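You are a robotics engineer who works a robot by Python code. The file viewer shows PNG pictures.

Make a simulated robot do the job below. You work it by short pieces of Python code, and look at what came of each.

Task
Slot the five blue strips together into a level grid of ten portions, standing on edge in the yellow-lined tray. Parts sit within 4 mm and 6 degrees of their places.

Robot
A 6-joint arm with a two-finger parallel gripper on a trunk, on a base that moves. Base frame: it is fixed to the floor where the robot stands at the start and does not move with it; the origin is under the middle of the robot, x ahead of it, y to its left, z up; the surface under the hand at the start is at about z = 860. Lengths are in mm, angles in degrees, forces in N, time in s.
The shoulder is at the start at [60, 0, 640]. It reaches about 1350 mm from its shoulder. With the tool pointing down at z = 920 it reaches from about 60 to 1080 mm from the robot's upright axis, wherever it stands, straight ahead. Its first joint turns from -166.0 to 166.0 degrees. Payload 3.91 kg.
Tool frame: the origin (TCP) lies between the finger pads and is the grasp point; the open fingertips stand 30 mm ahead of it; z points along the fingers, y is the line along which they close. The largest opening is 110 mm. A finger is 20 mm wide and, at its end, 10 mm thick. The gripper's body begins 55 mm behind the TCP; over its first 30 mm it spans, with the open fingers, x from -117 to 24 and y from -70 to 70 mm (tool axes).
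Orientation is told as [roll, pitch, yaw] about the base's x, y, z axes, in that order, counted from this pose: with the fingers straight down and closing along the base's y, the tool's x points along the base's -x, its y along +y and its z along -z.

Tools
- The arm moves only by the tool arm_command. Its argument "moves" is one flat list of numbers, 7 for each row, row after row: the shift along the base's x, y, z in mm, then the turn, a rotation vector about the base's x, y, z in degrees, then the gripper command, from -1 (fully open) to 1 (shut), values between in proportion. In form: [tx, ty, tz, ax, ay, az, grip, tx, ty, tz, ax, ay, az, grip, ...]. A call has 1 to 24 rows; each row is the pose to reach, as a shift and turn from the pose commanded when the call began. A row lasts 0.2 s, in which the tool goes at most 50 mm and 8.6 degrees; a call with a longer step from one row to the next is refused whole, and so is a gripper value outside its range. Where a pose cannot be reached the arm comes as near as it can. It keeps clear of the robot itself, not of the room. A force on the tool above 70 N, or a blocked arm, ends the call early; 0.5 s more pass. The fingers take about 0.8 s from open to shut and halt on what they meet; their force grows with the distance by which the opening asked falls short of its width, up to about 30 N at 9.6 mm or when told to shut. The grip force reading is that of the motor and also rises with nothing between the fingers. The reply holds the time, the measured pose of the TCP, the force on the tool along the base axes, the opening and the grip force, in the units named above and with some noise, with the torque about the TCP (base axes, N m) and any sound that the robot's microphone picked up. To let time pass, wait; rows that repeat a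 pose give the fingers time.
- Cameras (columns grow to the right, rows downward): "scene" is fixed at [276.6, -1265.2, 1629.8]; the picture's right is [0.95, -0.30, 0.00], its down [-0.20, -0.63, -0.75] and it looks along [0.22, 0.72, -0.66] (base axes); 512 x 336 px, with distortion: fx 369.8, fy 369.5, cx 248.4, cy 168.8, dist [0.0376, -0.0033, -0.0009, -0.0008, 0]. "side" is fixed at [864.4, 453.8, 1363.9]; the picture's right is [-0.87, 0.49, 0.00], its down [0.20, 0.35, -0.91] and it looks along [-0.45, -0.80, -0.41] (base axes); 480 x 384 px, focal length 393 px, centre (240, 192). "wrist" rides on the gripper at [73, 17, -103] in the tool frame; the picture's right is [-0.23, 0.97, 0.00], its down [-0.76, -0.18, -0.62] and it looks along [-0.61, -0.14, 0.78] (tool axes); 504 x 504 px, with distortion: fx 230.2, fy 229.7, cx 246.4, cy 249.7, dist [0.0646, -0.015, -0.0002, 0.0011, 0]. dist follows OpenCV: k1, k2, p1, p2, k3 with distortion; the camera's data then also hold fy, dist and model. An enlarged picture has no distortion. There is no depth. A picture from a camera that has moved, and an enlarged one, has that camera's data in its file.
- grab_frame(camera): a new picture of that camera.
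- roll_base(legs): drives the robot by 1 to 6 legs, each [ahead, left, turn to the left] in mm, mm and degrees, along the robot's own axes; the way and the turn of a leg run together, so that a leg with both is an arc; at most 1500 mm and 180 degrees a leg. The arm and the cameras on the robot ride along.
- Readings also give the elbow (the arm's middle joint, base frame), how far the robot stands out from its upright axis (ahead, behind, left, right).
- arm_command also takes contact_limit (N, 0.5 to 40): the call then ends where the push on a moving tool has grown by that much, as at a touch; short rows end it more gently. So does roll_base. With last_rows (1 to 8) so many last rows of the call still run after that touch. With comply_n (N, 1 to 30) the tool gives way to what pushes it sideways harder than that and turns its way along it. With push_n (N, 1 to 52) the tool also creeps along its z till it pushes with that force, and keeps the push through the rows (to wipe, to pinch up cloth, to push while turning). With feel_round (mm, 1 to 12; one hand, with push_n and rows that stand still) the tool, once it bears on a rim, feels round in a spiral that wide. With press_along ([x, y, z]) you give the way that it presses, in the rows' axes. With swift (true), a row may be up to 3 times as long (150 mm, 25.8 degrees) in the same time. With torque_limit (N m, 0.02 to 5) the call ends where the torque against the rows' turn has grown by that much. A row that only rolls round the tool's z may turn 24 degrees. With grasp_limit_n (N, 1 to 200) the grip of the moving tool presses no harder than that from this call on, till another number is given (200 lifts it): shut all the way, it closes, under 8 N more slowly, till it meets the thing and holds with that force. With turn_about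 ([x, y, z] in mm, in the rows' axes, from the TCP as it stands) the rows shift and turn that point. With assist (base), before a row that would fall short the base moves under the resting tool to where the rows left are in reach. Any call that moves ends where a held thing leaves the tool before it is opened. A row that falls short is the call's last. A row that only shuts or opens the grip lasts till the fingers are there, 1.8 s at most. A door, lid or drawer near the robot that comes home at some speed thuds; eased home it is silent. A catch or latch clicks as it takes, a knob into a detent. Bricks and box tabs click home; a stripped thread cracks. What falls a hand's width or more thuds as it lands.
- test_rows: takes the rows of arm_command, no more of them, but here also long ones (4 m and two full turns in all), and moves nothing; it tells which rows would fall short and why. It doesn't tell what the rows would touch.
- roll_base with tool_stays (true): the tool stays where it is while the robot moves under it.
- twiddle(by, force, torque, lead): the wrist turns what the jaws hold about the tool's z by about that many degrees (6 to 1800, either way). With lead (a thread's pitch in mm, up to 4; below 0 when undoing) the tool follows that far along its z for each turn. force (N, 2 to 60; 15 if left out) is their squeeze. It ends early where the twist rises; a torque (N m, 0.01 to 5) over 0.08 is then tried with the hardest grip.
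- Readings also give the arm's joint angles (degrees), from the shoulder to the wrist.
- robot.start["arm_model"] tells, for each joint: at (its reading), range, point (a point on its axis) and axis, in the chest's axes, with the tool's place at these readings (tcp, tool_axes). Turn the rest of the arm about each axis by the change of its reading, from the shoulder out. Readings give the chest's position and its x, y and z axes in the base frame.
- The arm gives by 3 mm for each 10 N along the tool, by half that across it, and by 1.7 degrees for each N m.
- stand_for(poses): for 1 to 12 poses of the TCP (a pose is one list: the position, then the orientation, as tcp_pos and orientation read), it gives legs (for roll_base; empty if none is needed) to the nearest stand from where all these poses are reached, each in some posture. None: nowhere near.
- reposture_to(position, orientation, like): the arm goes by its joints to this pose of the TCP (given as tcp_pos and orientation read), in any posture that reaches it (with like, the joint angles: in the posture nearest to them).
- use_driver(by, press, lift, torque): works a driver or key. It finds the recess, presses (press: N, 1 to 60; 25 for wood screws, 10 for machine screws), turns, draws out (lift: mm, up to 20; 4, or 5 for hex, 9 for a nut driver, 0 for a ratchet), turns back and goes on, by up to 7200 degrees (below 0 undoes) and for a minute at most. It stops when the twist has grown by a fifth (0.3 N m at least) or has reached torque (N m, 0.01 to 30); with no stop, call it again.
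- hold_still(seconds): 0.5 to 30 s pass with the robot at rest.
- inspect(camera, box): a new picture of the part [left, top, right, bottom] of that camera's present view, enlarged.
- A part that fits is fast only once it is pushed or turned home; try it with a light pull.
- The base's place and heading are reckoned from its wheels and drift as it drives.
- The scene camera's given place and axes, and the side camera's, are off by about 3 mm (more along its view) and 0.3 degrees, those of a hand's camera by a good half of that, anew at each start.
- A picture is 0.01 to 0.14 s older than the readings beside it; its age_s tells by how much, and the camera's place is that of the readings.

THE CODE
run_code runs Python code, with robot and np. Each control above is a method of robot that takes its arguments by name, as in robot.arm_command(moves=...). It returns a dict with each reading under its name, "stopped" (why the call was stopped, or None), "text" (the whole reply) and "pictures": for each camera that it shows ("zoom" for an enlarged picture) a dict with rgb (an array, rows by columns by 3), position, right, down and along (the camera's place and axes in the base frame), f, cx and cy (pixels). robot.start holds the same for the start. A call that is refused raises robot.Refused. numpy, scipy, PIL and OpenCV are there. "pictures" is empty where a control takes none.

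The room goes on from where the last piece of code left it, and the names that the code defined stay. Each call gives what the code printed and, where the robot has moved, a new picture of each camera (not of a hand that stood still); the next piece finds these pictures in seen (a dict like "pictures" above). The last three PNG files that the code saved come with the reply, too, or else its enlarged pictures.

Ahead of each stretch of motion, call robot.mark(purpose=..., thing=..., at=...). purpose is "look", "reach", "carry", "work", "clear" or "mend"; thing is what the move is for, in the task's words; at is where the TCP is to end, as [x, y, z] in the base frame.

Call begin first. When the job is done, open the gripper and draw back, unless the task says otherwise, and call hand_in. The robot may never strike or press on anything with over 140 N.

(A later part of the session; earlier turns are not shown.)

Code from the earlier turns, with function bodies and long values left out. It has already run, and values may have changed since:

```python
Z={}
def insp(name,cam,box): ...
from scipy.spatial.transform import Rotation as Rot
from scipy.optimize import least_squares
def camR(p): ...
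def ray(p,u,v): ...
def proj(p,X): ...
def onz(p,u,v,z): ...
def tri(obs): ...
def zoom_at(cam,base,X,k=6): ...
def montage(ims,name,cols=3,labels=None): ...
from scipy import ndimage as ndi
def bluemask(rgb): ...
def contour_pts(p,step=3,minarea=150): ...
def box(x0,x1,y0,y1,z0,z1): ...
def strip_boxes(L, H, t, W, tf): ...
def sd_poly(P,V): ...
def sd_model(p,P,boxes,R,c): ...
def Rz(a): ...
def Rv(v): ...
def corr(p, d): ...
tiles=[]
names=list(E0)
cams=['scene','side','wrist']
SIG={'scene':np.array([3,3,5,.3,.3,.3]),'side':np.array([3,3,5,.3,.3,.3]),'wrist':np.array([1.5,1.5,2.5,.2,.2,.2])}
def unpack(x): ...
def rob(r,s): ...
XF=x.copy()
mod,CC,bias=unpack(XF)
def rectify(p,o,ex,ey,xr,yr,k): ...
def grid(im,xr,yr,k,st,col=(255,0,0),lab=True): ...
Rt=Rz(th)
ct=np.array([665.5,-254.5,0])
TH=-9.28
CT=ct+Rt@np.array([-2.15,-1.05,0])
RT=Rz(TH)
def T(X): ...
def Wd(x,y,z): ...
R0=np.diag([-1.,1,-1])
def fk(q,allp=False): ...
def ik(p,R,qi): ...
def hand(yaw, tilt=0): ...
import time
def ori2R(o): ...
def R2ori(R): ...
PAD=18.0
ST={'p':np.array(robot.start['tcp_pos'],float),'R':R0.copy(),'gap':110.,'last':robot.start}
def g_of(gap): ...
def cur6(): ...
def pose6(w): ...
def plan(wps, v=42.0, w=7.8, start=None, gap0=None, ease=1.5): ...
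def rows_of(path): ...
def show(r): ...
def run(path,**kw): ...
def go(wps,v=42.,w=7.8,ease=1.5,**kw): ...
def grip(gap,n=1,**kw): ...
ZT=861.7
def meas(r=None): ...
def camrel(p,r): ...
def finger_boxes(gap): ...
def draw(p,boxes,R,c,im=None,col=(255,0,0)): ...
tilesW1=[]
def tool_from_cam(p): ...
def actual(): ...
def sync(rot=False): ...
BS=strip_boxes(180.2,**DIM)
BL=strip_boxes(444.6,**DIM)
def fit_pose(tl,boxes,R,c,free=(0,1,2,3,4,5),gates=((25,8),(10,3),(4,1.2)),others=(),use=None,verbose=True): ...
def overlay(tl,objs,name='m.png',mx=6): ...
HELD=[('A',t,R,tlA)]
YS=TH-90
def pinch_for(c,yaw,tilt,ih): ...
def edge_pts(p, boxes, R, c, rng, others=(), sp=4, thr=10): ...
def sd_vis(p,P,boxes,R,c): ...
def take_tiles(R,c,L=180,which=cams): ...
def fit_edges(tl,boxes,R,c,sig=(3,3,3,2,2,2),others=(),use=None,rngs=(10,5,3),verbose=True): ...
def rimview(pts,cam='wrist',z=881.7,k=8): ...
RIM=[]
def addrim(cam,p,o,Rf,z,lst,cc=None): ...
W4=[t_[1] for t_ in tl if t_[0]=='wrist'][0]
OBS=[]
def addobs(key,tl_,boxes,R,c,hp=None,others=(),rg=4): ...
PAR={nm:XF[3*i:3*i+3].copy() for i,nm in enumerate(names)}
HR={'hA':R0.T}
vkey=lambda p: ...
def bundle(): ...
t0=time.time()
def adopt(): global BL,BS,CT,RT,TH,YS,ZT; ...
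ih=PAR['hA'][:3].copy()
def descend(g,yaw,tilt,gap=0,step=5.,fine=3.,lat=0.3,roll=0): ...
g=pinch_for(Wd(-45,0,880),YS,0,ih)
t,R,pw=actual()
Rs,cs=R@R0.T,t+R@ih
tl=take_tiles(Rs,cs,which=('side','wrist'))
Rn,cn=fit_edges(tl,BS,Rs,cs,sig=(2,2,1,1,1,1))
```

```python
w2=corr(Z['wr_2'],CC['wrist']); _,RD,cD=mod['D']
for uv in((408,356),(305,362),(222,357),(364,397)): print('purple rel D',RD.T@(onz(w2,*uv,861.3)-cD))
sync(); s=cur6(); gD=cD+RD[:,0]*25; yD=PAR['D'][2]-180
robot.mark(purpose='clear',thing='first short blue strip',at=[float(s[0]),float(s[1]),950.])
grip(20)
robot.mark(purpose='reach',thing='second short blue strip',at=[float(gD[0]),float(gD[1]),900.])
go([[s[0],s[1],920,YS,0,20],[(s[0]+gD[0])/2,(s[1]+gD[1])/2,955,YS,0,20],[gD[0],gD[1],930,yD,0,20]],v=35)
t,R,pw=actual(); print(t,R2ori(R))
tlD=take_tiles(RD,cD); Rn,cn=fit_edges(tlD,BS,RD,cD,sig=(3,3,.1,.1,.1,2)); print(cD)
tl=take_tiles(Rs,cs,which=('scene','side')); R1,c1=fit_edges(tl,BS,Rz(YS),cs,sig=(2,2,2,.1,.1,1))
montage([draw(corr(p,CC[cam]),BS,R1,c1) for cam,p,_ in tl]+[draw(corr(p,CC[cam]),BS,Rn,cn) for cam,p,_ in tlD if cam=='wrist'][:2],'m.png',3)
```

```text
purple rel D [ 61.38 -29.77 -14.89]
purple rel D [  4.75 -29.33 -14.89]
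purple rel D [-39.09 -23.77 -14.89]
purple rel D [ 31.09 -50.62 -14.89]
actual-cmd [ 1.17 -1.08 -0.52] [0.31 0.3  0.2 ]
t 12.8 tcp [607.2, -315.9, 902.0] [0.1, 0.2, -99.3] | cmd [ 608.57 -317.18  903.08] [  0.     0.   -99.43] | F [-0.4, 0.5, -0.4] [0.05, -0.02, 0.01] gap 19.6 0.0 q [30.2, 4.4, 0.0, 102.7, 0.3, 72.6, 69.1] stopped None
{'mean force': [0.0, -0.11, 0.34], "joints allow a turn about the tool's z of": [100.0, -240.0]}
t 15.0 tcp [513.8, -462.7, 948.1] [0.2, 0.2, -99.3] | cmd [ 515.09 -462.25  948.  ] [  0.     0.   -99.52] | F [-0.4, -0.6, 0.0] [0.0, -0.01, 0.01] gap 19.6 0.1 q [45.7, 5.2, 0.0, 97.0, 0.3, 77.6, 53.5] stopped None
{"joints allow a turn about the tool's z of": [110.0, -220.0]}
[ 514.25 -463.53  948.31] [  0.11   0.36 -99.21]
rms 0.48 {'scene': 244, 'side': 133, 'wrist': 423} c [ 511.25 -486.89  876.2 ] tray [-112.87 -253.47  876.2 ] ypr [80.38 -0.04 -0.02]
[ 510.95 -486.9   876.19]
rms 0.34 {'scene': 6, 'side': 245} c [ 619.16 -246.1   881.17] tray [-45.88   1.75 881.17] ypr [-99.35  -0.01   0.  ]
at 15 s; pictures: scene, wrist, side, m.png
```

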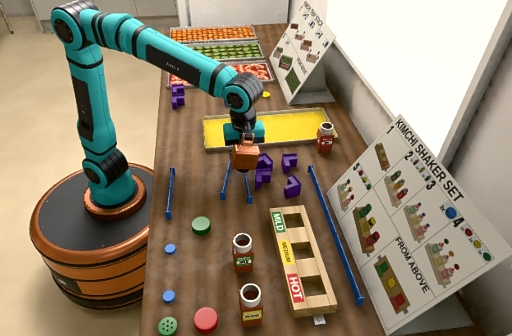

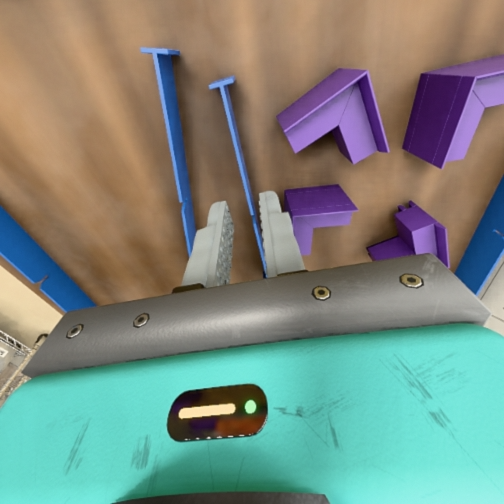

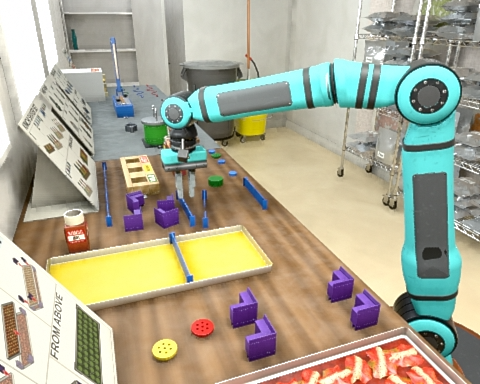

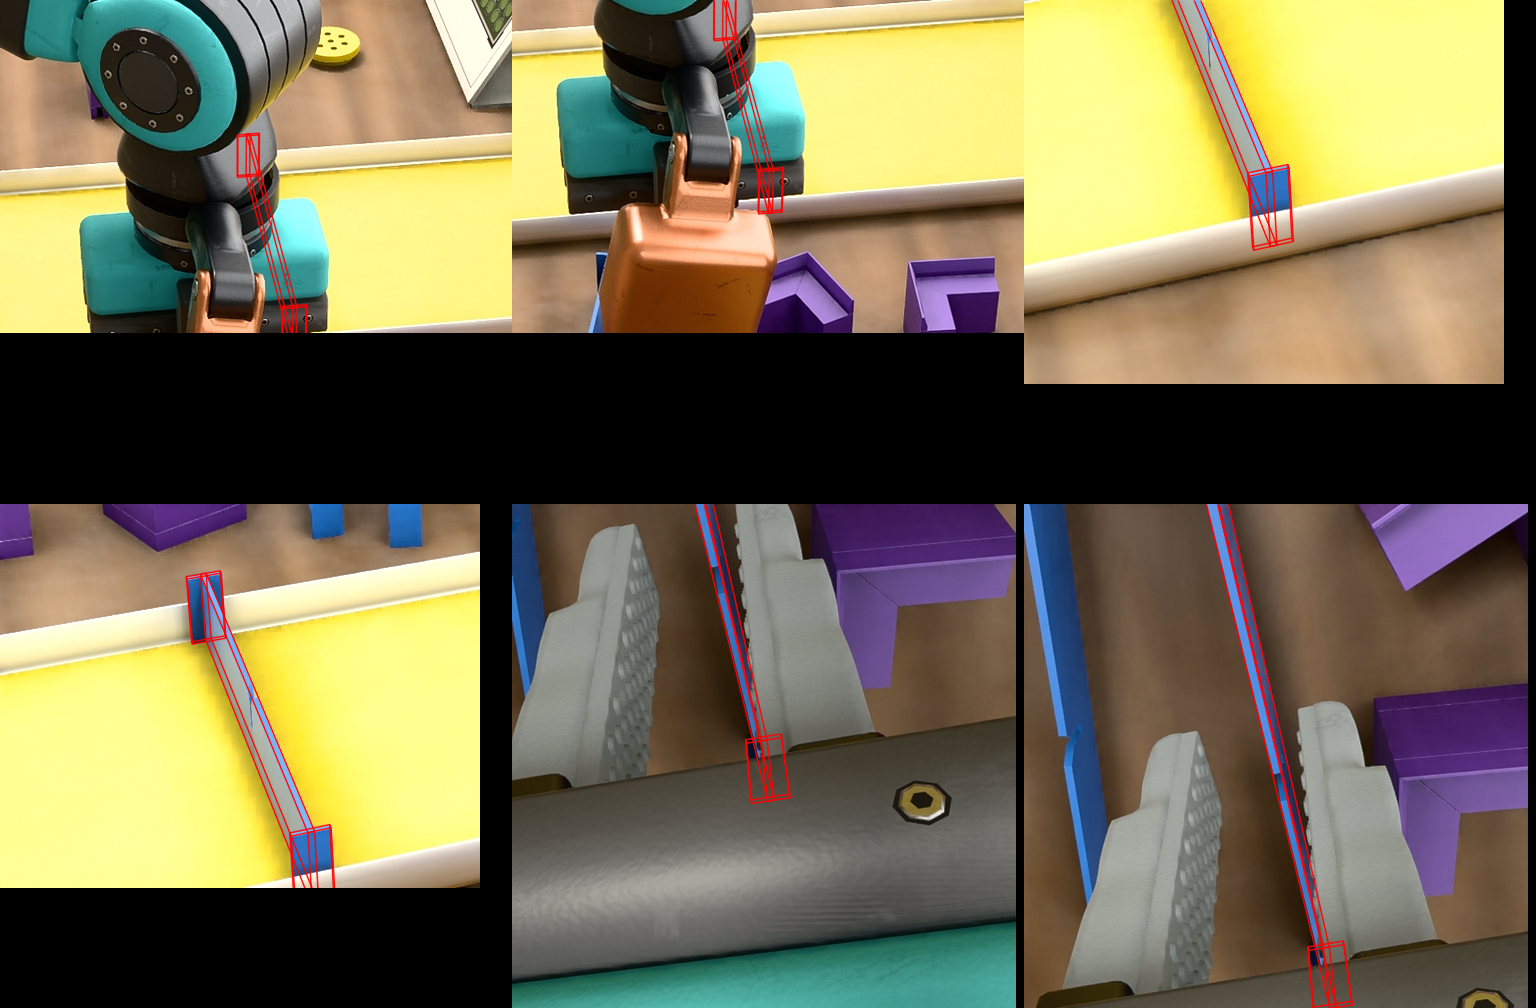

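```python
pwc=corr(pw,CC['wrist'])
for uv in((278,118),(302,152),(285,193)): print('purple top rel D',RD.T@(onz(pwc,*uv,906)-cD))
addobs('D',[x for x in tlD if x[0]=='wrist'][1:],BS,RD,cD)
tlC=take_tiles(*mod['C'][1:],which=('wrist',)); addobs('C',tlC[1:],*mod['C'])
sync(); go([[gD[0],gD[1],ZT+21,yD-0.2,0,16]],v=20)
t,R,pw=actual(); print(t,R2ori(R))
tl=take_tiles(RD,cD); Rn,cn=fit_edges(tl,BS,RD,cD,sig=(3,3,.1,.1,.1,2)); print('rel',R.T@(cn-t))
overlay(tl,[(BS,RD,cD)],mx=6)
```

```text
purple top rel D [ 68.77 -28.06  29.81]
purple top rel D [ 47.97 -39.73  29.81]
purple top rel D [ 24.23 -26.84  29.81]
actual-cmd [-0.84 -1.29  0.31] [ 0.33 -0.17  0.31]
t 16.3 tcp [515.4, -461.2, 899.3] [0.2, 0.2, -99.8] | cmd [ 515.09 -462.25  900.29] [  0.     0.   -99.72] | F [-0.3, 0.3, -0.5] [0.04, 0.0, -0.04] gap 16.6 0.0 q [45.5, 5.9, 0.0, 101.2, 0.3, 72.7, 54.2] stopped None
{"joints allow a turn about the tool's z of": [110.0, -220.0]}
[ 514.96 -461.84  898.83] [  0.01   0.29 -99.78]
rms 0.55 {'scene': 168, 'side': 75, 'wrist': 323} c [ 511.56 -487.1   876.2 ] tray [-112.53 -253.63  876.2 ] ypr [80.18 -0.03  0.03]
rel [-25.58   0.94  22.51]
at 16 s; pictures: scene, wrist, side, m.png
```

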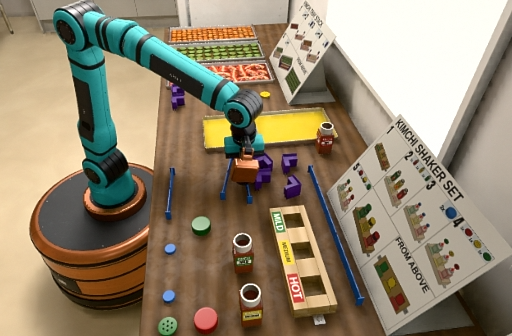

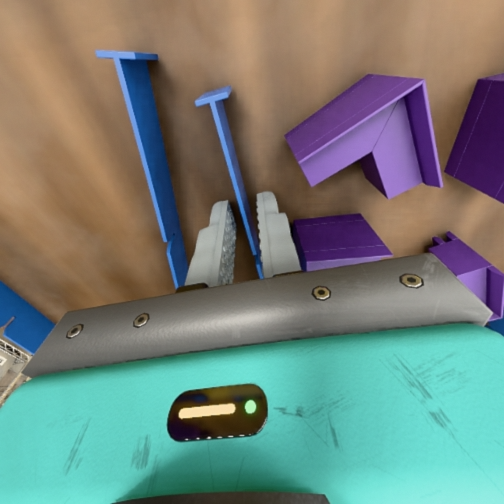

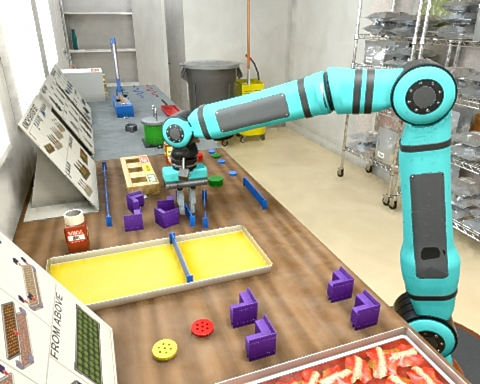

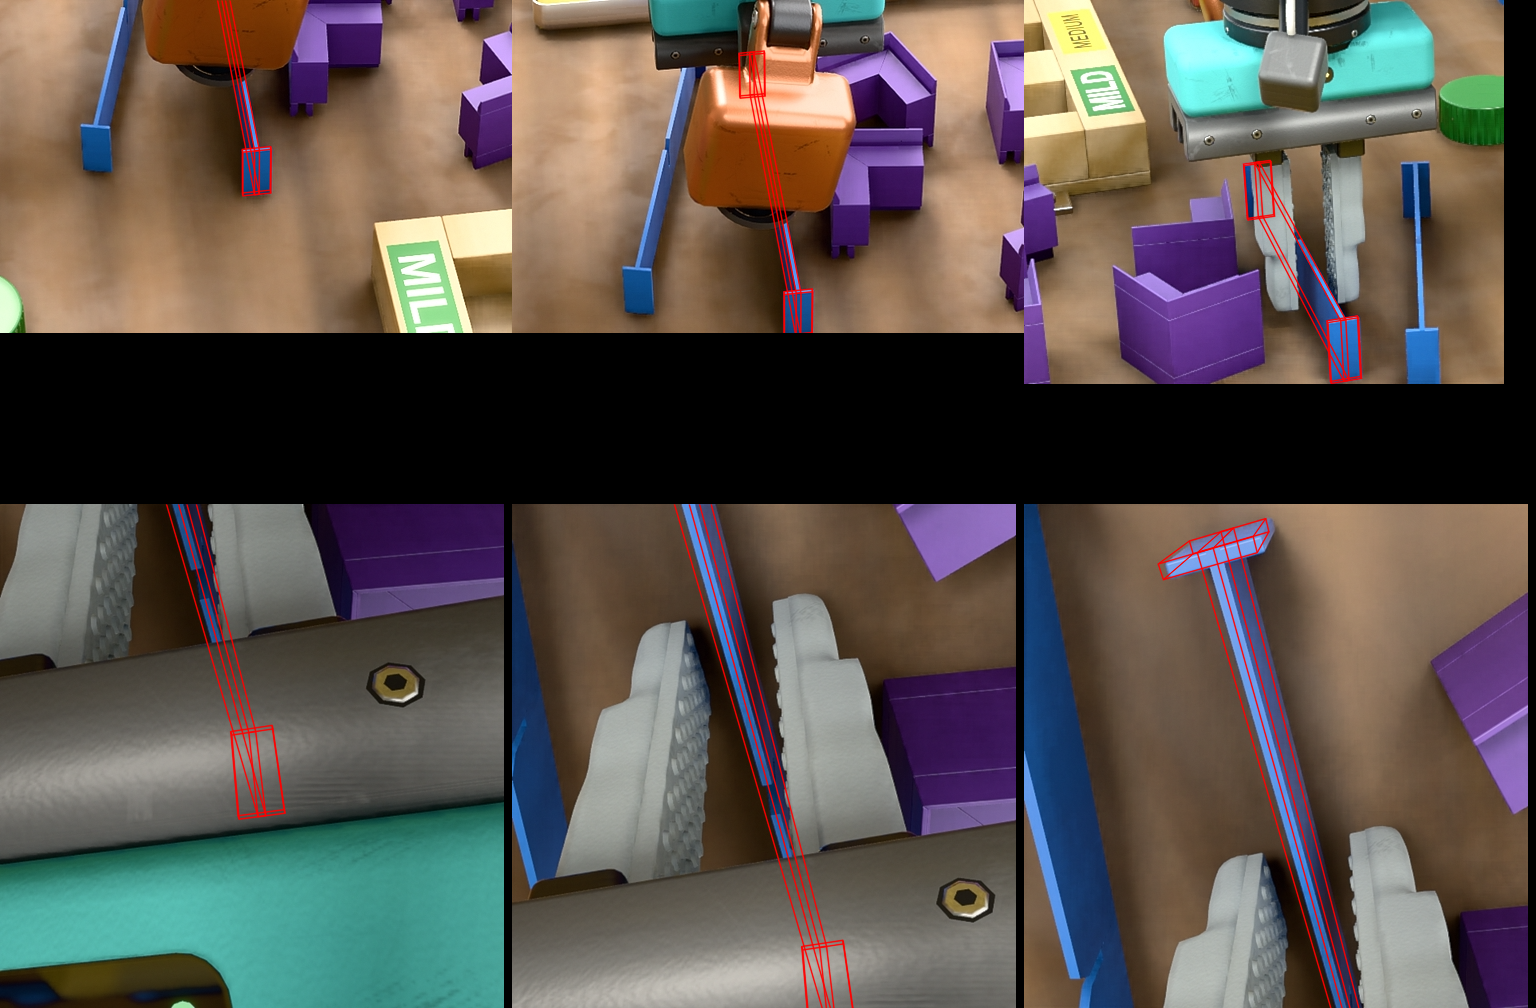

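```python
addobs('D',[x for x in tl if x[0]=='wrist'][2:],BS,RD,cD)
grip(0); t,R,pw=actual(); ih=R.T@(cn-t); ih[1]=0.4; print(ih,t)
sync(); s=cur6(); g=pinch_for(Wd(134.5,0.7,905),YS,0,ih)
robot.mark(purpose='carry',thing='second short blue strip',at=[float(g[0]),float(g[1]),903.])
go([[s[0],s[1]+2,935,YS,0,0],[*Wd(-20,-100,972),YS,0,0],[*(g+RT@[-10,-2,28]),YS,0,0],[*g,YS,0,0]])
t,R,pw=actual(); Rs,cs=R@R0.T,t+R@ih; print(t,R2ori(R),'pred',T(cs))
tl=take_tiles(Rs,cs); Rn,cn=fit_edges(tl,BS,Rs,cs,sig=(2,2,1,1,1,1)); print('in hand',R.T@(cn-t))
tl1=take_tiles(R1,c1); R1,c1=fit_edges(tl1,BS,Rz(YS),c1,sig=(2,2,2,.1,.1,1))
overlay(tl,[(BS,Rn,cn)])
montage(rimview([(220,-90),(90,-94),(0,-94),(170,94),(100,94),(226,0)],z=PAR['tray'][5]),'m2.png',3)
```

```text
t 16.9 tcp [515.4, -461.7, 898.8] [0.1, 0.2, -99.8] | cmd [ 515.09 -462.25  900.29] [  0.     0.   -99.72] | F [0.2, 0.0, 0.4] [-0.04, -0.02, 0.01] gap 1.1 30.0 q [45.5, 6.0, 0.0, 101.2, 0.2, 72.7, 54.2] stopped None
{'mean force': [0.03, 0.18, 0.32], "joints allow a turn about the tool's z of": [110.0, -220.0]}
[-25.04   0.4   22.07] [ 514.97 -462.38  898.38]
actual-cmd [-0.12 -0.14 -1.91] [ 0.27  0.   -0.04]
t 20.1 tcp [800.5, -248.9, 928.1] [0.0, 0.0, -99.4] | cmd [ 800.64 -251.93  927.07] [  0.     0.   -99.43] | F [-0.9, -0.4, -0.4] [-0.01, 0.01, -0.02] gap 1.1 30.1 q [18.7, 18.3, 0.0, 81.8, 0.1, 79.8, 80.6] stopped None
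{"joints allow a turn about the tool's z of": [90.0, -250.0]}
[ 801.93 -250.84  930.42] [ -0.16   0.18 -99.27] pred [135.6    2.06 908.27]
rms 0.75 {'scene': 103, 'side': 89, 'wrist': 158} c [ 797.81 -275.82  905.62] tray [135.22   1.71 905.62] ypr [-100.16    0.52    2.54]
in hand [-25.4    0.03  24.72]
rms 0.46 {'scene': 201, 'side': 203, 'wrist': 251} c [ 618.42 -248.49  879.35] tray [-46.22  -0.73 879.35] ypr [-99.31  -0.04   0.06]
at 20 s; pictures: scene, wrist, side, m.png, m2.png
```

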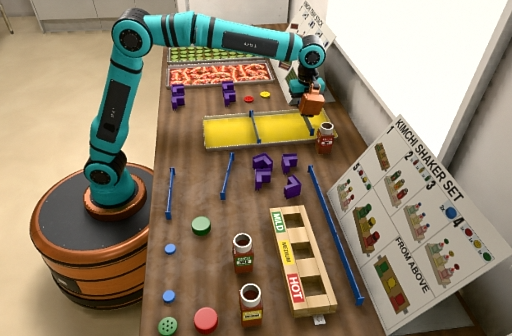

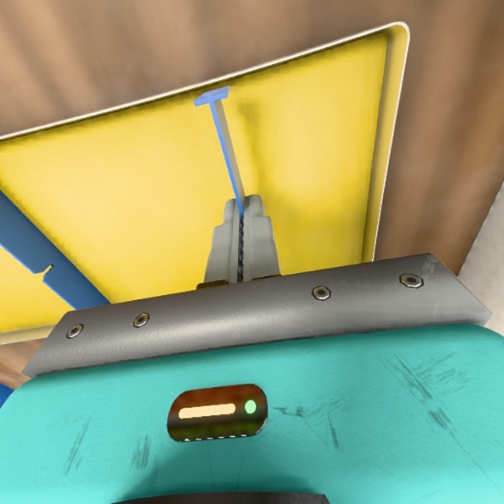

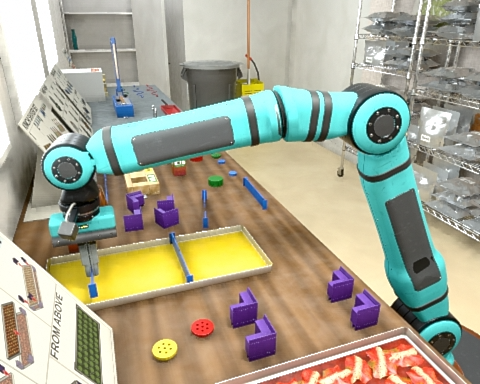

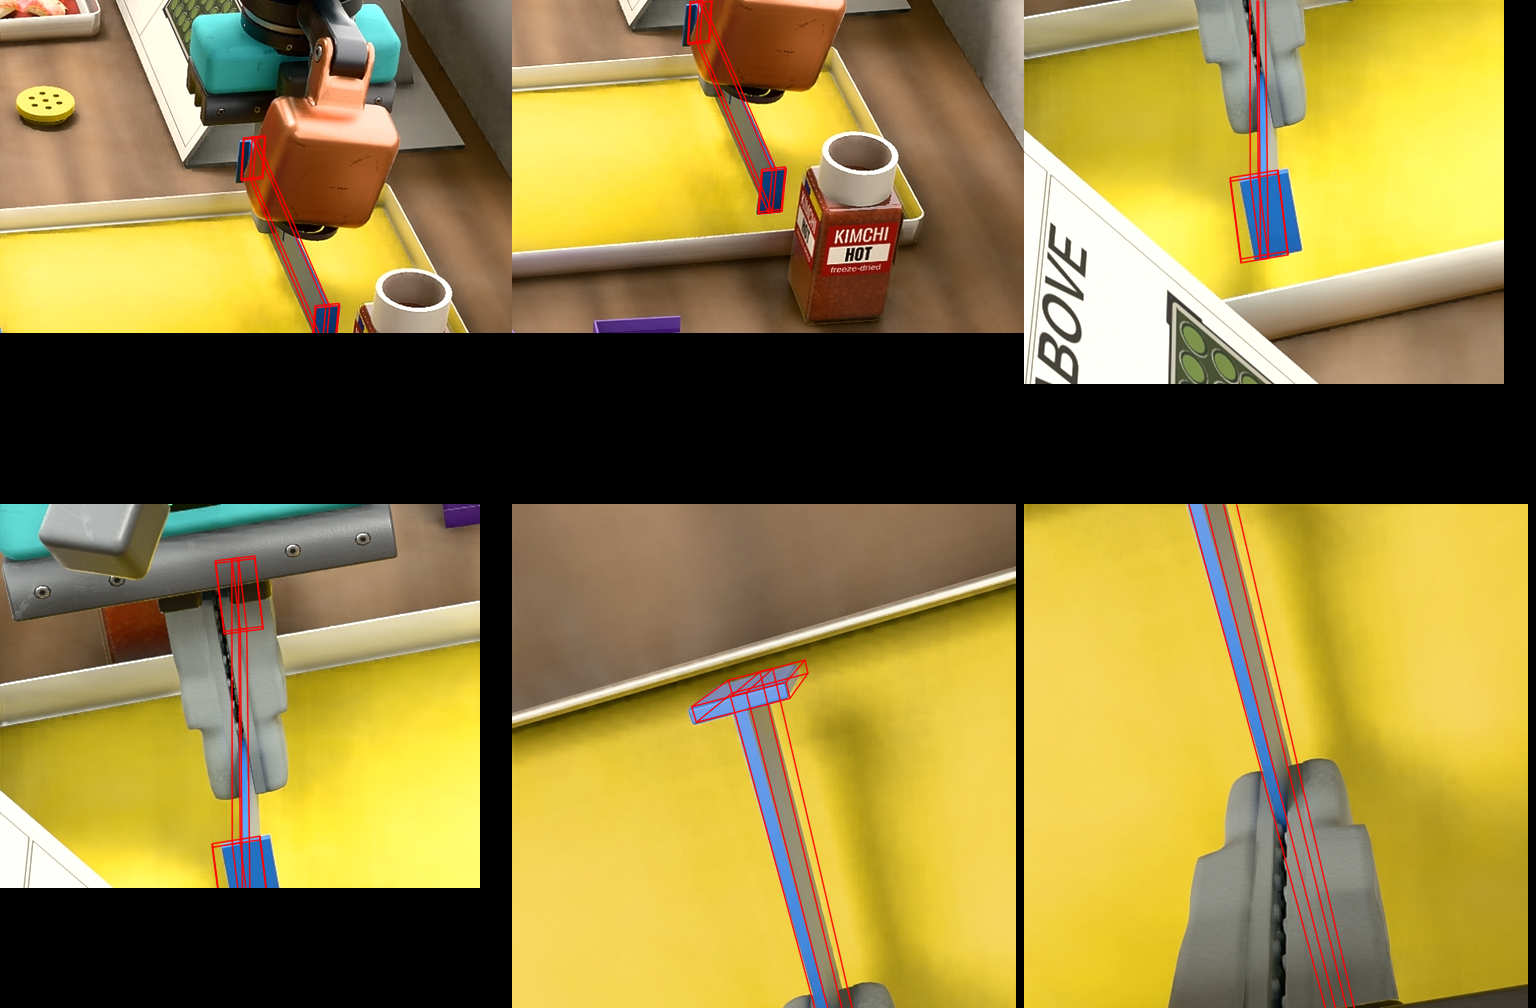

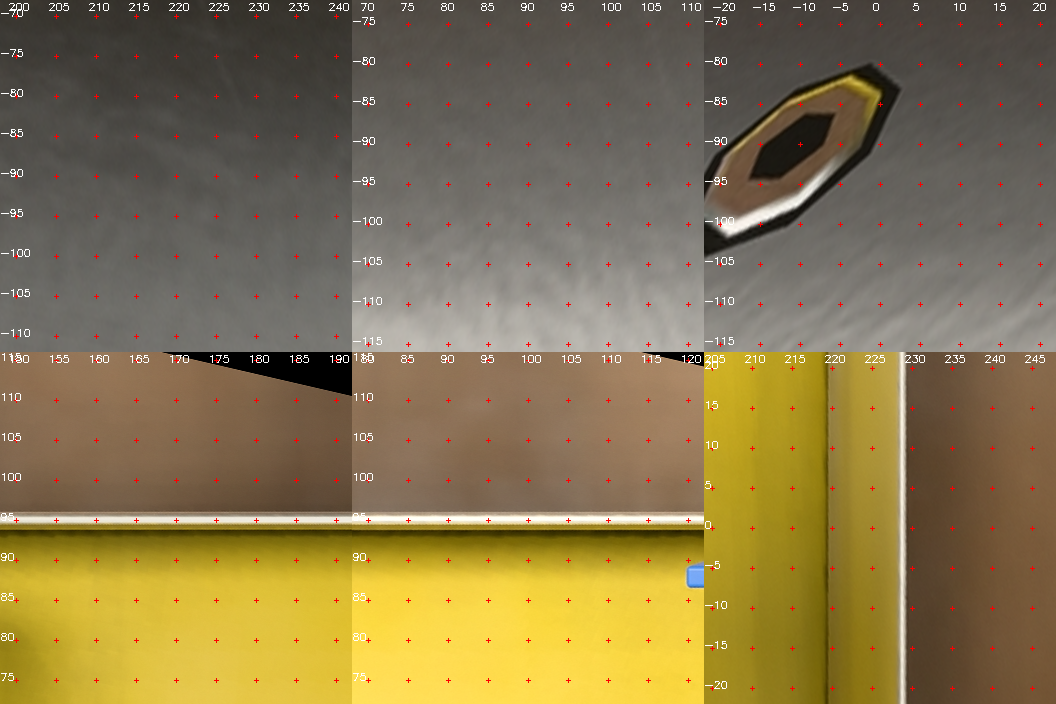

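```python
def hand_boxes(gap,wrist=False):
    h=max(gap,2)/2
    b=[box(-11,11,h,h+11,0,31),box(-11,11,-h-11,-h,0,31),box(-11,11,h,h+17,-55,5),box(-11,11,-h-17,-h,-55,5),box(-25,25,-71,71,-75,-52)]
    if not wrist: b+=[box(-25,25,-71,71,-105,-52),box(-119,-82,-36,36,-115,-44),box(-48,48,-48,48,-255,-100),box(66,102,2,38,-135,-99),box(-105,-30,-14,14,-145,-100)]
    return b
def vcorr(p,cw,v):
    q=corr(p,cw)
    if 'tool' not in p: p['tool']=tool_from_cam(p)
    t=p['tool'][0]; Rr=Rv(v[3:]); q['position']=t+v[:3]+Rr@(q['position']-t)
    for k in('right','down','along'): q[k]=Rr@q[k]
    return q
def cpic(cam,p,P=None):
    P=P or PAR
    return vcorr(p,P['wrist'],P.get(vkey(p),np.zeros(6))) if cam=='wrist' else corr(p,P[cam])
def hand_true(pw,P=None):
    P=P or PAR
    if 'tool' not in pw: pw['tool']=tool_from_cam(pw)
    t,R=pw['tool']; v=P.get(vkey(pw),np.zeros(6)); return t+v[:3],Rv(v[3:])@R
def obj(key,pw=None,P=None):
    P=P or PAR; d=P['dim']; b=strip_boxes(d[1] if 'L' in key else d[0],*d[2:]); a=P[key]
    if key[0]=='h':
        t,R=hand_true(pw,P); return b,R@Rv(a[3:])@HR[key],t+R@a[:3]
    if key[0]=='u': return b,Rz(a[2])@Rv([0,90,0]),np.r_[a[:2],P['zt'][0]+d[0]/2]
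    return b,Rz(a[2]),np.r_[a[:2],(P['zl'][0] if key[0]=='t' else P['zt'][0])+d[2]/2]
PAR['zl']=np.array([864.4])
for i,o in enumerate(OBS):
    if o[4] is not None:
        h=[x for x in HELD if x[1] is o[4][0]][0]; OBS[i]=o[:4]+([x[1] for x in h[3] if x[0]=='wrist'][0],)+o[5:]
PRI={}
def bundle(only=None,verbose=True,rs=0.7):
    for o in OBS+[(None,)+r_ for r_ in RIM]:
        if o[1]=='wrist': PAR.setdefault(vkey(o[2]),np.zeros(6))
    keys=list(only or PAR); idx=np.cumsum([0]+[len(PAR[k]) for k in keys]); un=lambda x:{**PAR,**{k:x[idx[i]:idx[i+1]] for i,k in enumerate(keys)}}
    blocks=[]
    for key,cam,p,pts,pw_,k in OBS:
        f=lambda P,key=key,cam=cam,p=p,pts=pts,pw_=pw_,k=k: rob((sd_vis(cpic(cam,p,P),pts,*obj(key,pw_,P))-P['bias'][cams.index(cam)])/k,rs)/2
        blocks.append((f,{key,cam,'dim','zt','zl','bias',vkey(p),vkey(pw_) if pw_ else ''}))
    for cam,p,uv,ax,sg_ in RIM:
        def f(P,cam=cam,p=p,uv=uv,ax=ax,sg_=sg_):
            a=P['tray']; l=Rz(a[2]).T@(onz(cpic(cam,p,P),*uv,a[5])-[a[0],a[1],0]); return rob(np.array([(l[ax]-sg_*a[3+ax])/0.25]),3*rs)
        blocks.append((f,{cam,'tray',vkey(p)}))
    for k in keys:
        if k in cams: blocks.append((lambda P,k=k:P[k]/SIG[k],{k}))
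        if k[0]=='v': blocks.append((lambda P,k=k:P[k]/np.array([1.2,1.2,1.2,.15,.15,.15]),{k}))
        if k[0]=='h': blocks.append((lambda P,k=k:P[k][[1,3,5]]/np.array([.3,.3,.2]),{k}))
        if k in PRI: blocks.append((lambda P,k=k:(P[k]-PRI[k][0])/PRI[k][1],{k}))
    blocks.append((lambda P:P['bias']/0.3,{'bias'}))
    blocks=[b for b in blocks if b[1]&set(keys)]
    x=np.concatenate([PAR[k] for k in keys])
    def res(x):
        P=un(x); return np.concatenate([f(P) for f,_ in blocks])
    def jac(x):
        out=[]; P0=un(x); Pj=[un(x+1e-4*np.eye(len(x))[j]) for j in range(len(x))]
        for f,dep in blocks:
            r0=f(P0); Jm=np.zeros((len(r0),len(x)))
            for i,k in enumerate(keys):
                if k in dep:
                    for j in range(idx[i],idx[i+1]): Jm[:,j]=(f(Pj[j])-r0)/1e-4
            out.append(Jm)
        return np.vstack(out)
    sol=least_squares(res,x,jac=jac,max_nfev=15); sdv=un(np.sqrt(np.diag(np.linalg.inv(sol.jac.T@sol.jac+1e-6*np.eye(len(x))))))
    P=un(sol.x)
    for k in keys:
        PAR[k]=P[k].copy()
        if verbose: print(k,PAR[k],'+-',sdv[k])
    if verbose: print('rms',2*np.sqrt(np.mean(sol.fun**2)))
def rim_obs(pw,rng=4.):
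    a=PAR['tray']; t,R=hand_true(pw); out=[]; zs=pw.setdefault('zs',[])
    cand=[(1,x,s*a[4]) for s in(-1,1) for x in np.arange(-200,201,40)]+[(0,s*a[3],y) for s in(-1,1) for y in(-70,-35,0,35,70)]
    qb=cpic('wrist',pw)
    for ax,x,y in cand:
        X=Wd(x,y,a[5]); dd=X-qb['position']
        if dd@qb['along']<0.6*np.linalg.norm(dd): continue
        uv=proj(qb,X)[0]
        if not(15<uv[0]<489 and 15<uv[1]<300-uv[0]*0.125) or sd_vis(qb,uv[None],hand_boxes(ST['gap'],True),R,t)[0]<6: continue
        p=[z for z in zs if np.all(np.abs(proj(cpic('wrist',z),X)[0]-252)<215)]
        if p: p=p[0]
        else: p=zoom_at('wrist',pw,X,3); zs.append(p)
        q=cpic('wrist',p); im=rectify(q,X,RT[:,ax],RT[:,1-ax],(-rng-2,rng+2),(-3,3),10).astype(float)
        pr=np.median(im[...,2],0); sc_=ndi.gaussian_filter1d(pr,3); w=12; rd=sc_[w:-w]-np.maximum(sc_[:-2*w],sc_[2*w:]); j=rd.argmax()
        if rd[j]<25 or j in(0,len(rd)-1): continue
        j=j+w; j=j-6+sc_[j-6:j+7].argmax(); d=(j+.5)/10-rng-2
        out.append(('wrist',p,proj(q,X+RT[:,ax]*d)[0],ax,np.sign((x,y)[ax])))
    return out
def locate(free,static=(),rim=True,name='m.png',mx=6,rgs=(9,5,3),keep=True):
    # finds the hand's true place, and the poses of the strips in free, from new pictures
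    pw=robot.grab_frame(camera='wrist')['pictures']['wrist']; vk=vkey(pw); PAR.setdefault(vk,np.zeros(6)); TL={}
    for k in list(free)+list(static):
        _,R,c=obj(k,pw); TL[k]=take_tiles(R,c,444 if 'L' in k else 180,cams if k in free else('wrist',))
    n0,m0=len(OBS),len(RIM)
    for it,rg in enumerate(rgs):
        del OBS[n0:],RIM[m0:]; t,R=hand_true(pw)
        if rim: RIM.extend(rim_obs(pw,4 if it==0 else 1.5))
        for key,tl_ in TL.items():
            o=obj(key,pw)
            for cam,p,_ in tl_:
                q=cpic(cam,p); k=max(1,p['f']/max(60,(o[2]-q['position'])@q['along'])/2.5)
                oth=[(hand_boxes(ST['gap'],cam=='wrist'),R,t)]+[obj(k2,pw) for k2 in TL if k2!=key]
                P=edge_pts(q,*o,(min(rg,4) if key[0]=='h' and cam=='wrist' else rg)*k,oth,sp=6*k)
                if len(P)>5: OBS.append((key,cam,p,P,pw if key[0]=='h' else None,k))
        bundle([vk]+list(free),verbose=it==len(rgs)-1,rs=rg/4)
    print({(k,c):sum(len(o[3]) for o in OBS[n0:] if o[0]==k and o[1]==c) for k in TL for c in cams},'rim',len(RIM)-m0)
    ims=[]
    for k in TL:
        o=obj(k,pw); print(k,'tray',T(o[2]),'ypr',Rot.from_matrix(RT.T@o[1]).as_euler('ZYX',degrees=True) if k[0]!='u' else '')
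        for cam,p,_ in TL[k]:
            im=None
            for k2 in TL: im=draw(cpic(cam,p),*obj(k2,pw),im=im)
            ims.append(im)
    if not keep: del OBS[n0:],RIM[m0:]
    if name and ims:
        pick=np.unique(np.round(np.linspace(0,len(ims)-1,min(mx,len(ims)))).astype(int)); montage([ims[i] for i in pick],name,3)
    t,R=hand_true(pw); print('hand',t,R2ori(R),'tray',T(t)); return t,R,pw
def newheld(key,R,t,Ro,co,sig=(1,1,.7,1,.4,1)):
    HR[key]=R.T@Ro; e=HR[key][:,1]; s=np.sign(e[1]); HR[key]=Rot.align_vectors([[0,s,0]],[e])[0].as_matrix()@HR[key]
    a=np.r_[R.T@(co-t),0,0,0]; a[1]=0; PAR[key]=a; PRI[key]=(a.copy(),np.array(sig,float))
def newstatic(key,c,yaw): PAR[key]=np.r_[c[:2],yaw]; PRI[key]=(PAR[key].copy(),np.array([3,3,2.]))
newheld('hD',R,t,Rs,cs); newstatic('tA',c1,-99.3)
t,R,pw=locate(['hD','tA'],mx=9)
bundle(); adopt()
for k in('hD','tA'): print(k,T(obj(k,pw)[2]))
```

```text
v[ 830.7 -181.9 1033.6] [-2.42 -0.59 -1.32 -0.04 -0.11  0.02] +- [0.13 0.13 0.15 0.1  0.06 0.07]
hD [-25.49   0.25  23.4    0.1   -0.16   0.13] +- [0.08 0.12 0.23 0.24 0.16 0.08]
tA [ 618.27 -248.69  -99.34] +- [0.1  0.27 0.05]
rms 0.4783125649647028
{('hD', 'scene'): 128, ('hD', 'side'): 93, ('hD', 'wrist'): 99, ('tA', 'scene'): 179, ('tA', 'side'): 154, ('tA', 'wrist'): 155} rim 9
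hD tray [133.21   0.62 905.63] ypr [-89.94   0.01  -0.15]
tA tray [-46.33  -0.95 879.3 ] ypr [-89.91   0.     0.  ]
hand [ 799.51 -251.43  929.1 ] [ -0.05   0.16 -99.25] tray [132.9   26.05 929.1 ]
A [456.38 -87.27  -1.03] +- [0.66 0.66 0.11]
B [ 288.2  -477.74   77.9 ] +- [0.76 0.77 0.1 ]
C [ 463.91 -455.79   66.17] +- [0.57 0.64 0.09]
D [ 511.36 -487.07   80.53] +- [0.57 0.67 0.09]
L [ 675.41 -721.79   79.46] +- [0.8  1.04 0.08]
hA [71.1  -0.02 22.31  0.13 -0.31 -0.  ] +- [1.18 0.22 1.06 0.21 0.18 0.12]
dim [180.94 445.55  29.65   2.3   13.49   1.96] +- [0.38 0.92 0.13 0.09 0.11 0.09]
zt [862.81] +- [0.86]
tray [ 664.56 -255.25   -9.39  226.27   94.24  882.43] +- [0.57 0.59 0.09 0.45 0.2  0.85]
bias [0.02 0.09 0.16] +- [0.11 0.13 0.18]
scene [ 0.52 -0.56 -4.65 -0.11  0.06 -0.05] +- [1.49 1.02 2.44 0.03 0.06 0.06]
side [-2.66 -0.53  1.9   0.1   0.12 -0.11] +- [1.31 0.91 1.8  0.03 0.07 0.04]
wrist [-0.31  1.41 -1.28 -0.2   0.15  0.06] +- [0.32 0.63 0.68 0.1  0.08 0.08]
v[ 442.3 -281.4 1272.6] [ 0.4   0.37  0.04 -0.02 -0.05  0.04] +- [0.7  0.59 0.65 0.09 0.1  0.07]
v[ 402.6  -70.3 1061.4] [ 0.28  0.09 -0.73  0.02  0.01  0.03] +- [0.74 0.66 0.81 0.13 0.15 0.1 ]
v[ 402.7  -69.2 1002.5] [-0.21  0.42  0.33  0.05  0.03  0.04] +- [1.02 0.68 0.87 0.15 0.14 0.12]
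v[ 635.4 -251.4 1030.9] [ 0.72  0.04  0.55 -0.01  0.06 -0.1 ] +- [0.58 0.61 0.71 0.14 0.11 0.09]
zl [866.77] +- [0.9]
hD [-25.48   0.04  22.43   0.01  -0.08   0.07] +- [0.54 0.22 0.64 0.24 0.17 0.11]
tA [ 619.01 -247.76  -99.34] +- [0.55 0.63 0.1 ]
v[ 830.7 -181.9 1033.6] [-1.56 -0.5  -0.8  -0.03 -0.01 -0.01] +- [0.71 0.63 0.57 0.11 0.1  0.08]
v[ 542.4 -394.8 1051.8] [ 0.25 -0.1   0.47 -0.04 -0.   -0.01] +- [0.57 0.63 0.65 0.13 0.12 0.09]
v[ 544.  -393.3 1002.2] [-0.27  0.08 -0.12 -0.02 -0.01  0.02] +- [0.57 0.61 1.   0.14 0.14 0.11]
rms 0.3758835152116358
hD [133.39   0.6  907.11]
tA [-46.16  -0.05 881.59]
at 20 s; pictures: m.png
```

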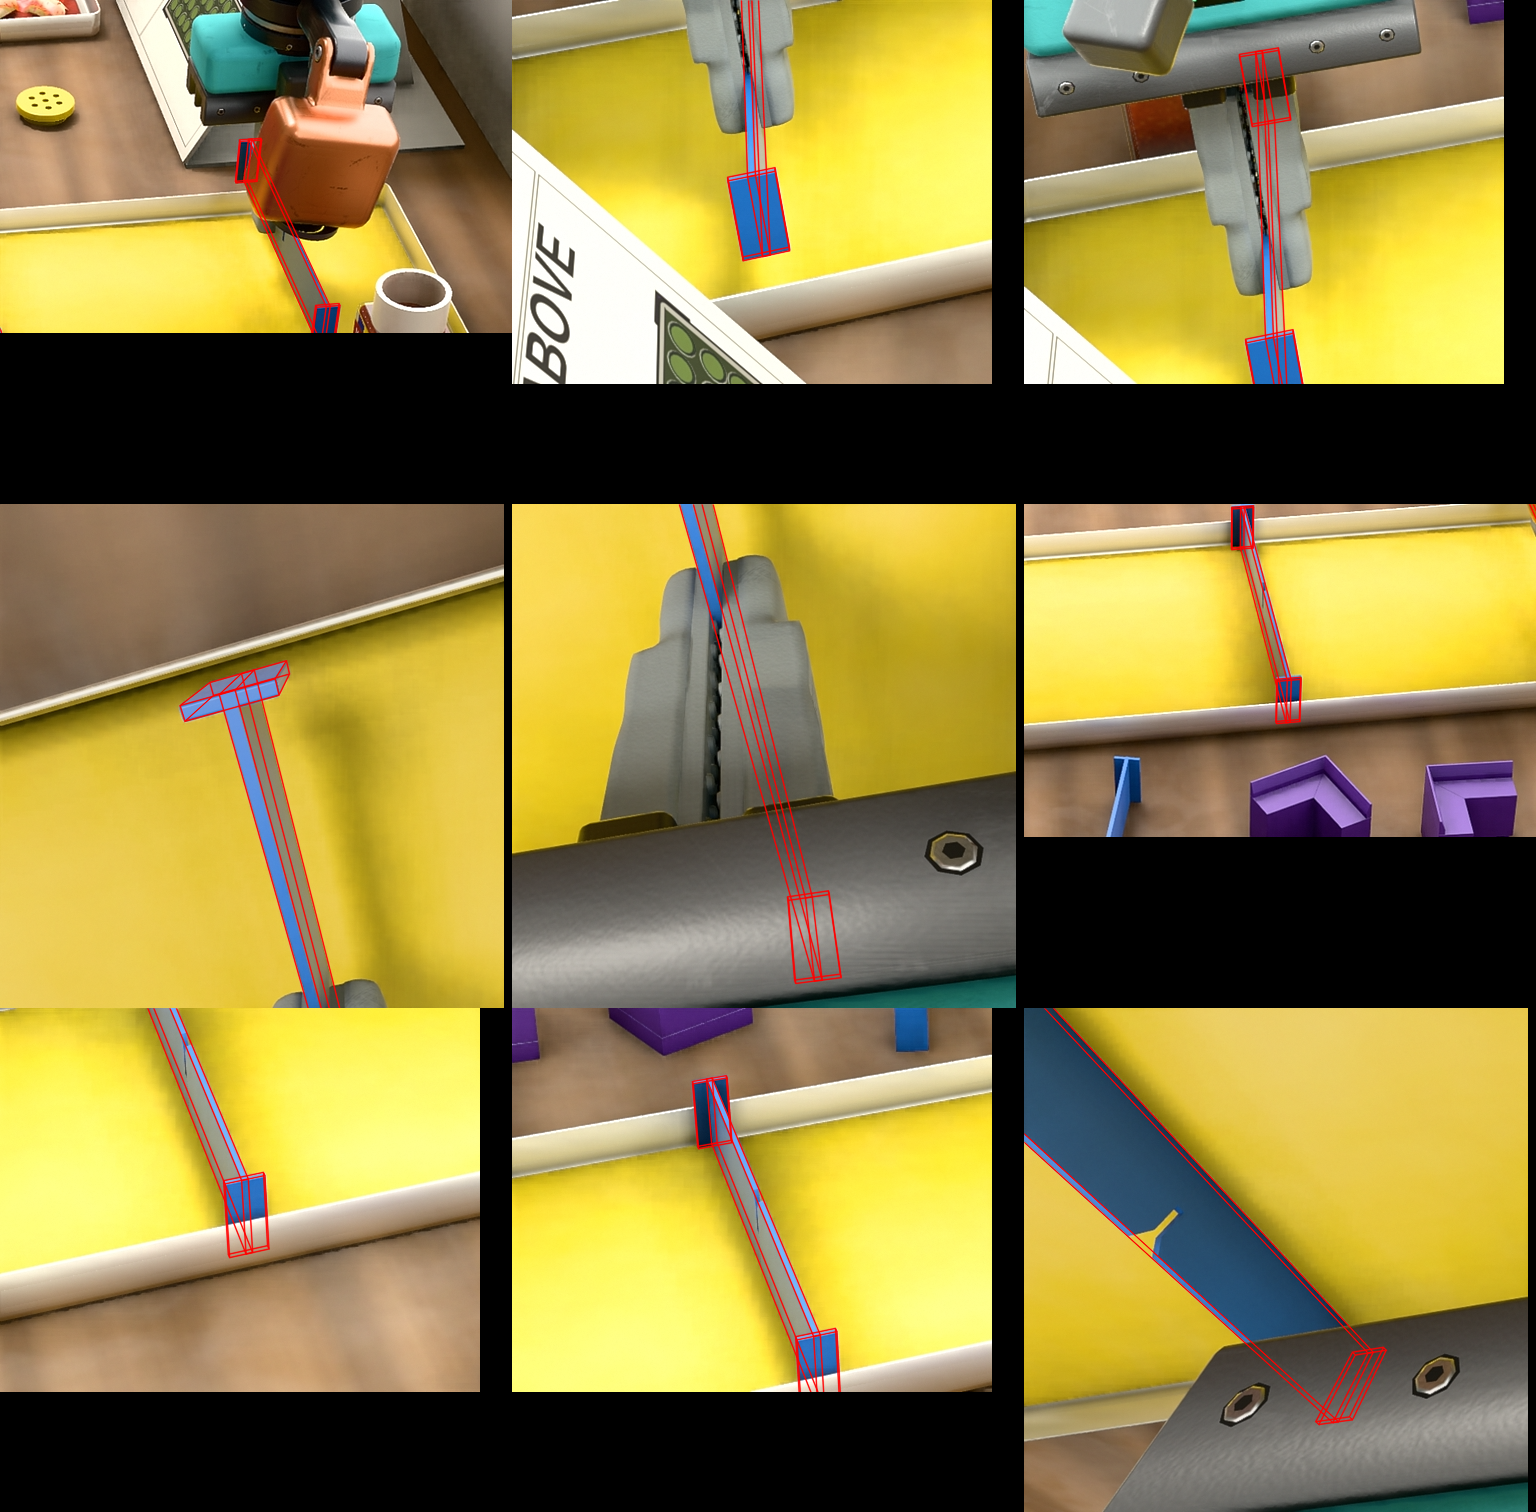

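```python
def place_path(key,pw,target,dz=0,yaw=None,level=True,**kw):
    # rows that take the held strip to target (its middle), level and at the given heading
    t,R=hand_true(pw); _,Ro,co=obj(key,pw); ST['p'],ST['R']=t.copy(),R.copy()
    if yaw is None: dR=np.eye(3)
    else:
        cand=[Rz(yaw)@Rv(v) for v in([0,0,0],[180,0,0],[0,180,0],[0,0,180])]; dR=min((c@Ro.T for c in cand),key=lambda m:Rot.from_matrix(m).magnitude())
    R2=dR@R; t2=np.array(target)+[0,0,dz]-dR@(co-t); y,pi,ro=Rot.from_matrix(R2@R0.T).as_euler('ZYX',degrees=True)
    print('shift',RT.T@(t2-t),'turn',Rot.from_matrix(dR).as_rotvec(degrees=True))
    return descend(t2+R2[:,2]*PAD,y,-pi,roll=ro,**kw)
ZC=PAR['zl'][0]+PAR['dim'][2]/2
r=run(place_path('hD',pw,Wd(134,0,ZC),dz=-0.8),contact_limit=4)
t,R,pw=locate(['hD'],['tA'],keep=False,mx=3)
```

```text
shift [  0.61  -0.6  -26.32] turn [0. 0. 0.]
t 22.0 tcp [801.0, -251.3, 902.7] [0.1, 0.1, -99.4] | cmd [ 800.88 -252.03  903.29] [ -0.15   0.15 -99.27] | F [0.9, -0.8, 1.3] [-0.1, 0.01, 0.01] gap 1.1 30.1 q [18.8, 18.7, 0.0, 83.9, 0.2, 77.2, 80.6] stopped None
{"joints allow a turn about the tool's z of": [90.0, -250.0]}
v[ 831.1 -182.6 1006.2] [-0.73 -1.08  1.32 -0.05 -0.04  0.06] +- [0.12 0.11 0.14 0.11 0.06 0.07]
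hD [-25.48   0.02  22.44   0.05  -0.08   0.06] +- [0.06 0.08 0.15 0.22 0.1  0.05]
rms 0.36959807424492874
{('hD', 'scene'): 91, ('hD', 'side'): 59, ('hD', 'wrist'): 84, ('tA', 'scene'): 0, ('tA', 'side'): 0, ('tA', 'wrist'): 67} rim 8
hD tray [134.61  -0.21 881.66] ypr [-89.96   0.17  -0.2 ]
tA tray [-46.16  -0.05 881.59] ypr [-89.95   0.     0.  ]
hand [ 801.47 -252.38  904.22] [ -0.15   0.25 -99.29] tray [134.61  25.18 904.22]
at 22 s; pictures: scene, wrist, side, m.png
```

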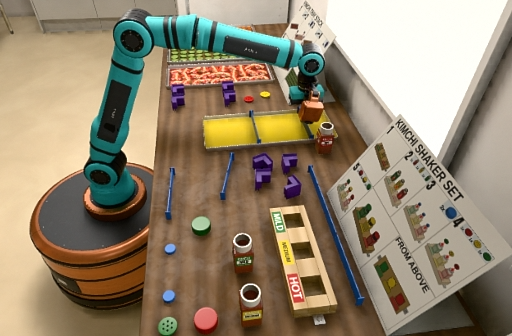

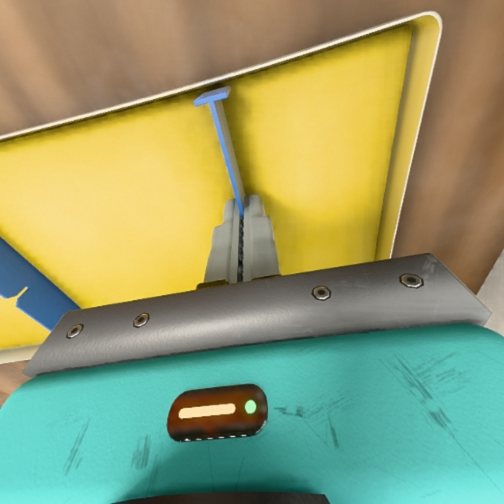

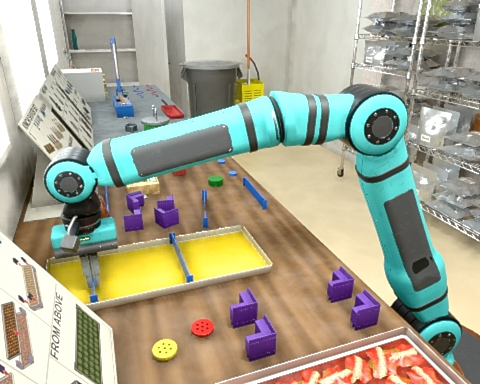

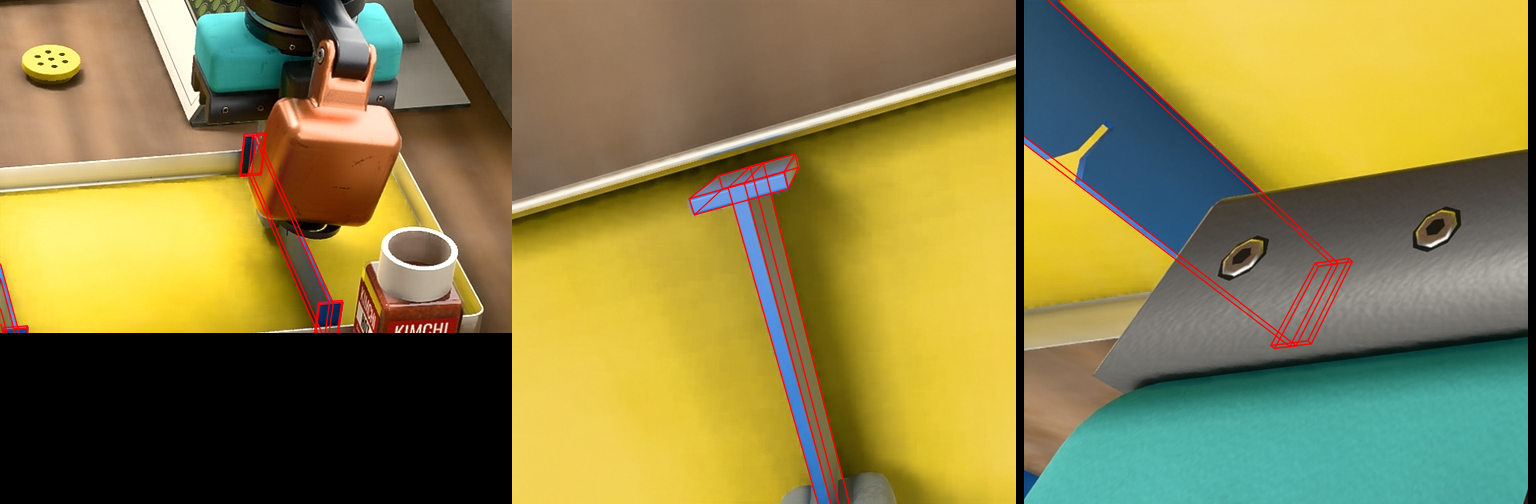

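```python
cD2=obj('hD',pw)[2]; newstatic('tD',cD2,YS)
_,RL,cL=mod['L']; gL=cL-RL[:,0]*12; yL=PAR['L'][2]-180; s=cur6()
robot.mark(purpose='clear',thing='second short blue strip',at=[float(s[0]),float(s[1]),950.])
grip(20)
robot.mark(purpose='reach',thing='long blue strip',at=[float(gL[0]),float(gL[1]),903.])
go([[s[0],s[1],925,YS,0,20],[*Wd(88,-90,985),YS,0,20],[*Wd(80,-370,985),yL,0,20],[gL[0],gL[1],935,yL,0,20]])
t,R,pw=locate(['L'],rim=False,mx=3)
t,R,pw=locate(['tD','tA'],rim=False,name=None)
a=robot.inspect(camera='side',box=[55,110,175,206])['pictures']['zoom']; montage([a['rgb']],'m2.png',1)
```

```text
t 22.6 tcp [800.7, -251.6, 899.4] [0.0, 0.1, -99.4] | cmd [ 800.88 -252.03  903.29] [ -0.15   0.15 -99.27] | F [0.1, 0.0, 0.1] [-0.02, 0.0, -0.01] gap 19.8 0.0 q [18.8, 18.8, 0.0, 84.0, 0.2, 77.1, 80.5] stopped None
{'mean force': [-0.12, -0.03, 1.19], "joints allow a turn about the tool's z of": [90.0, -250.0]}
t 26.5 tcp [672.5, -732.2, 952.3] [0.4, -0.1, -100.6] | cmd [ 673.21 -733.59  953.  ] [   0.      0.   -100.54] | F [0.6, 0.0, -0.6] [-0.01, -0.01, 0.0] gap 19.8 0.0 q [50.1, 38.5, 0.0, 47.0, 0.1, 93.8, 50.5] stopped None
{"joints allow a turn about the tool's z of": [120.0, -220.0]}
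v[ 702.3 -664.3 1056.2] [ 0.27 -0.05  0.21 -0.02 -0.07 -0.06] +- [0.3  1.18 1.14 0.15 0.11 0.05]
L [ 675.42 -721.77   79.45] +- [0.03 0.07 0.01]
rms 0.4008108323245436
{('L', 'scene'): 515, ('L', 'side'): 352, ('L', 'wrist'): 370} rim 0
L tray [  86.84 -458.5   877.64] ypr [88.84  0.    0.  ]
hand [ 672.94 -733.12  953.36] [   0.31   -0.02 -100.58] tray [  86.24 -470.1   953.36]
v[ 702.3 -664.3 1056.2] [ 0.27 -0.05  0.21 -0.02 -0.07 -0.06] +- [0.3  1.18 1.14 0.15 0.11 0.05]
tD [ 797.25 -277.78  -99.38] +- [0.1  0.21 0.08]
tA [ 619.02 -247.75  -99.34] +- [0.06 0.17 0.04]
rms 0.3054042780426875
{('tD', 'scene'): 12, ('tD', 'side'): 154, ('tD', 'wrist'): 0, ('tA', 'scene'): 65, ('tA', 'side'): 174, ('tA', 'wrist'): 0} rim 0
tD tray [134.58  -0.58 881.59] ypr [-89.98   0.     0.  ]
tA tray [-46.16  -0.03 881.59] ypr [-89.95   0.     0.  ]
hand [ 672.94 -733.12  953.36] [   0.31   -0.02 -100.58] tray [  86.24 -470.1   953.36]
at 26 s; pictures: scene, wrist, side, m.png, m2.png
```

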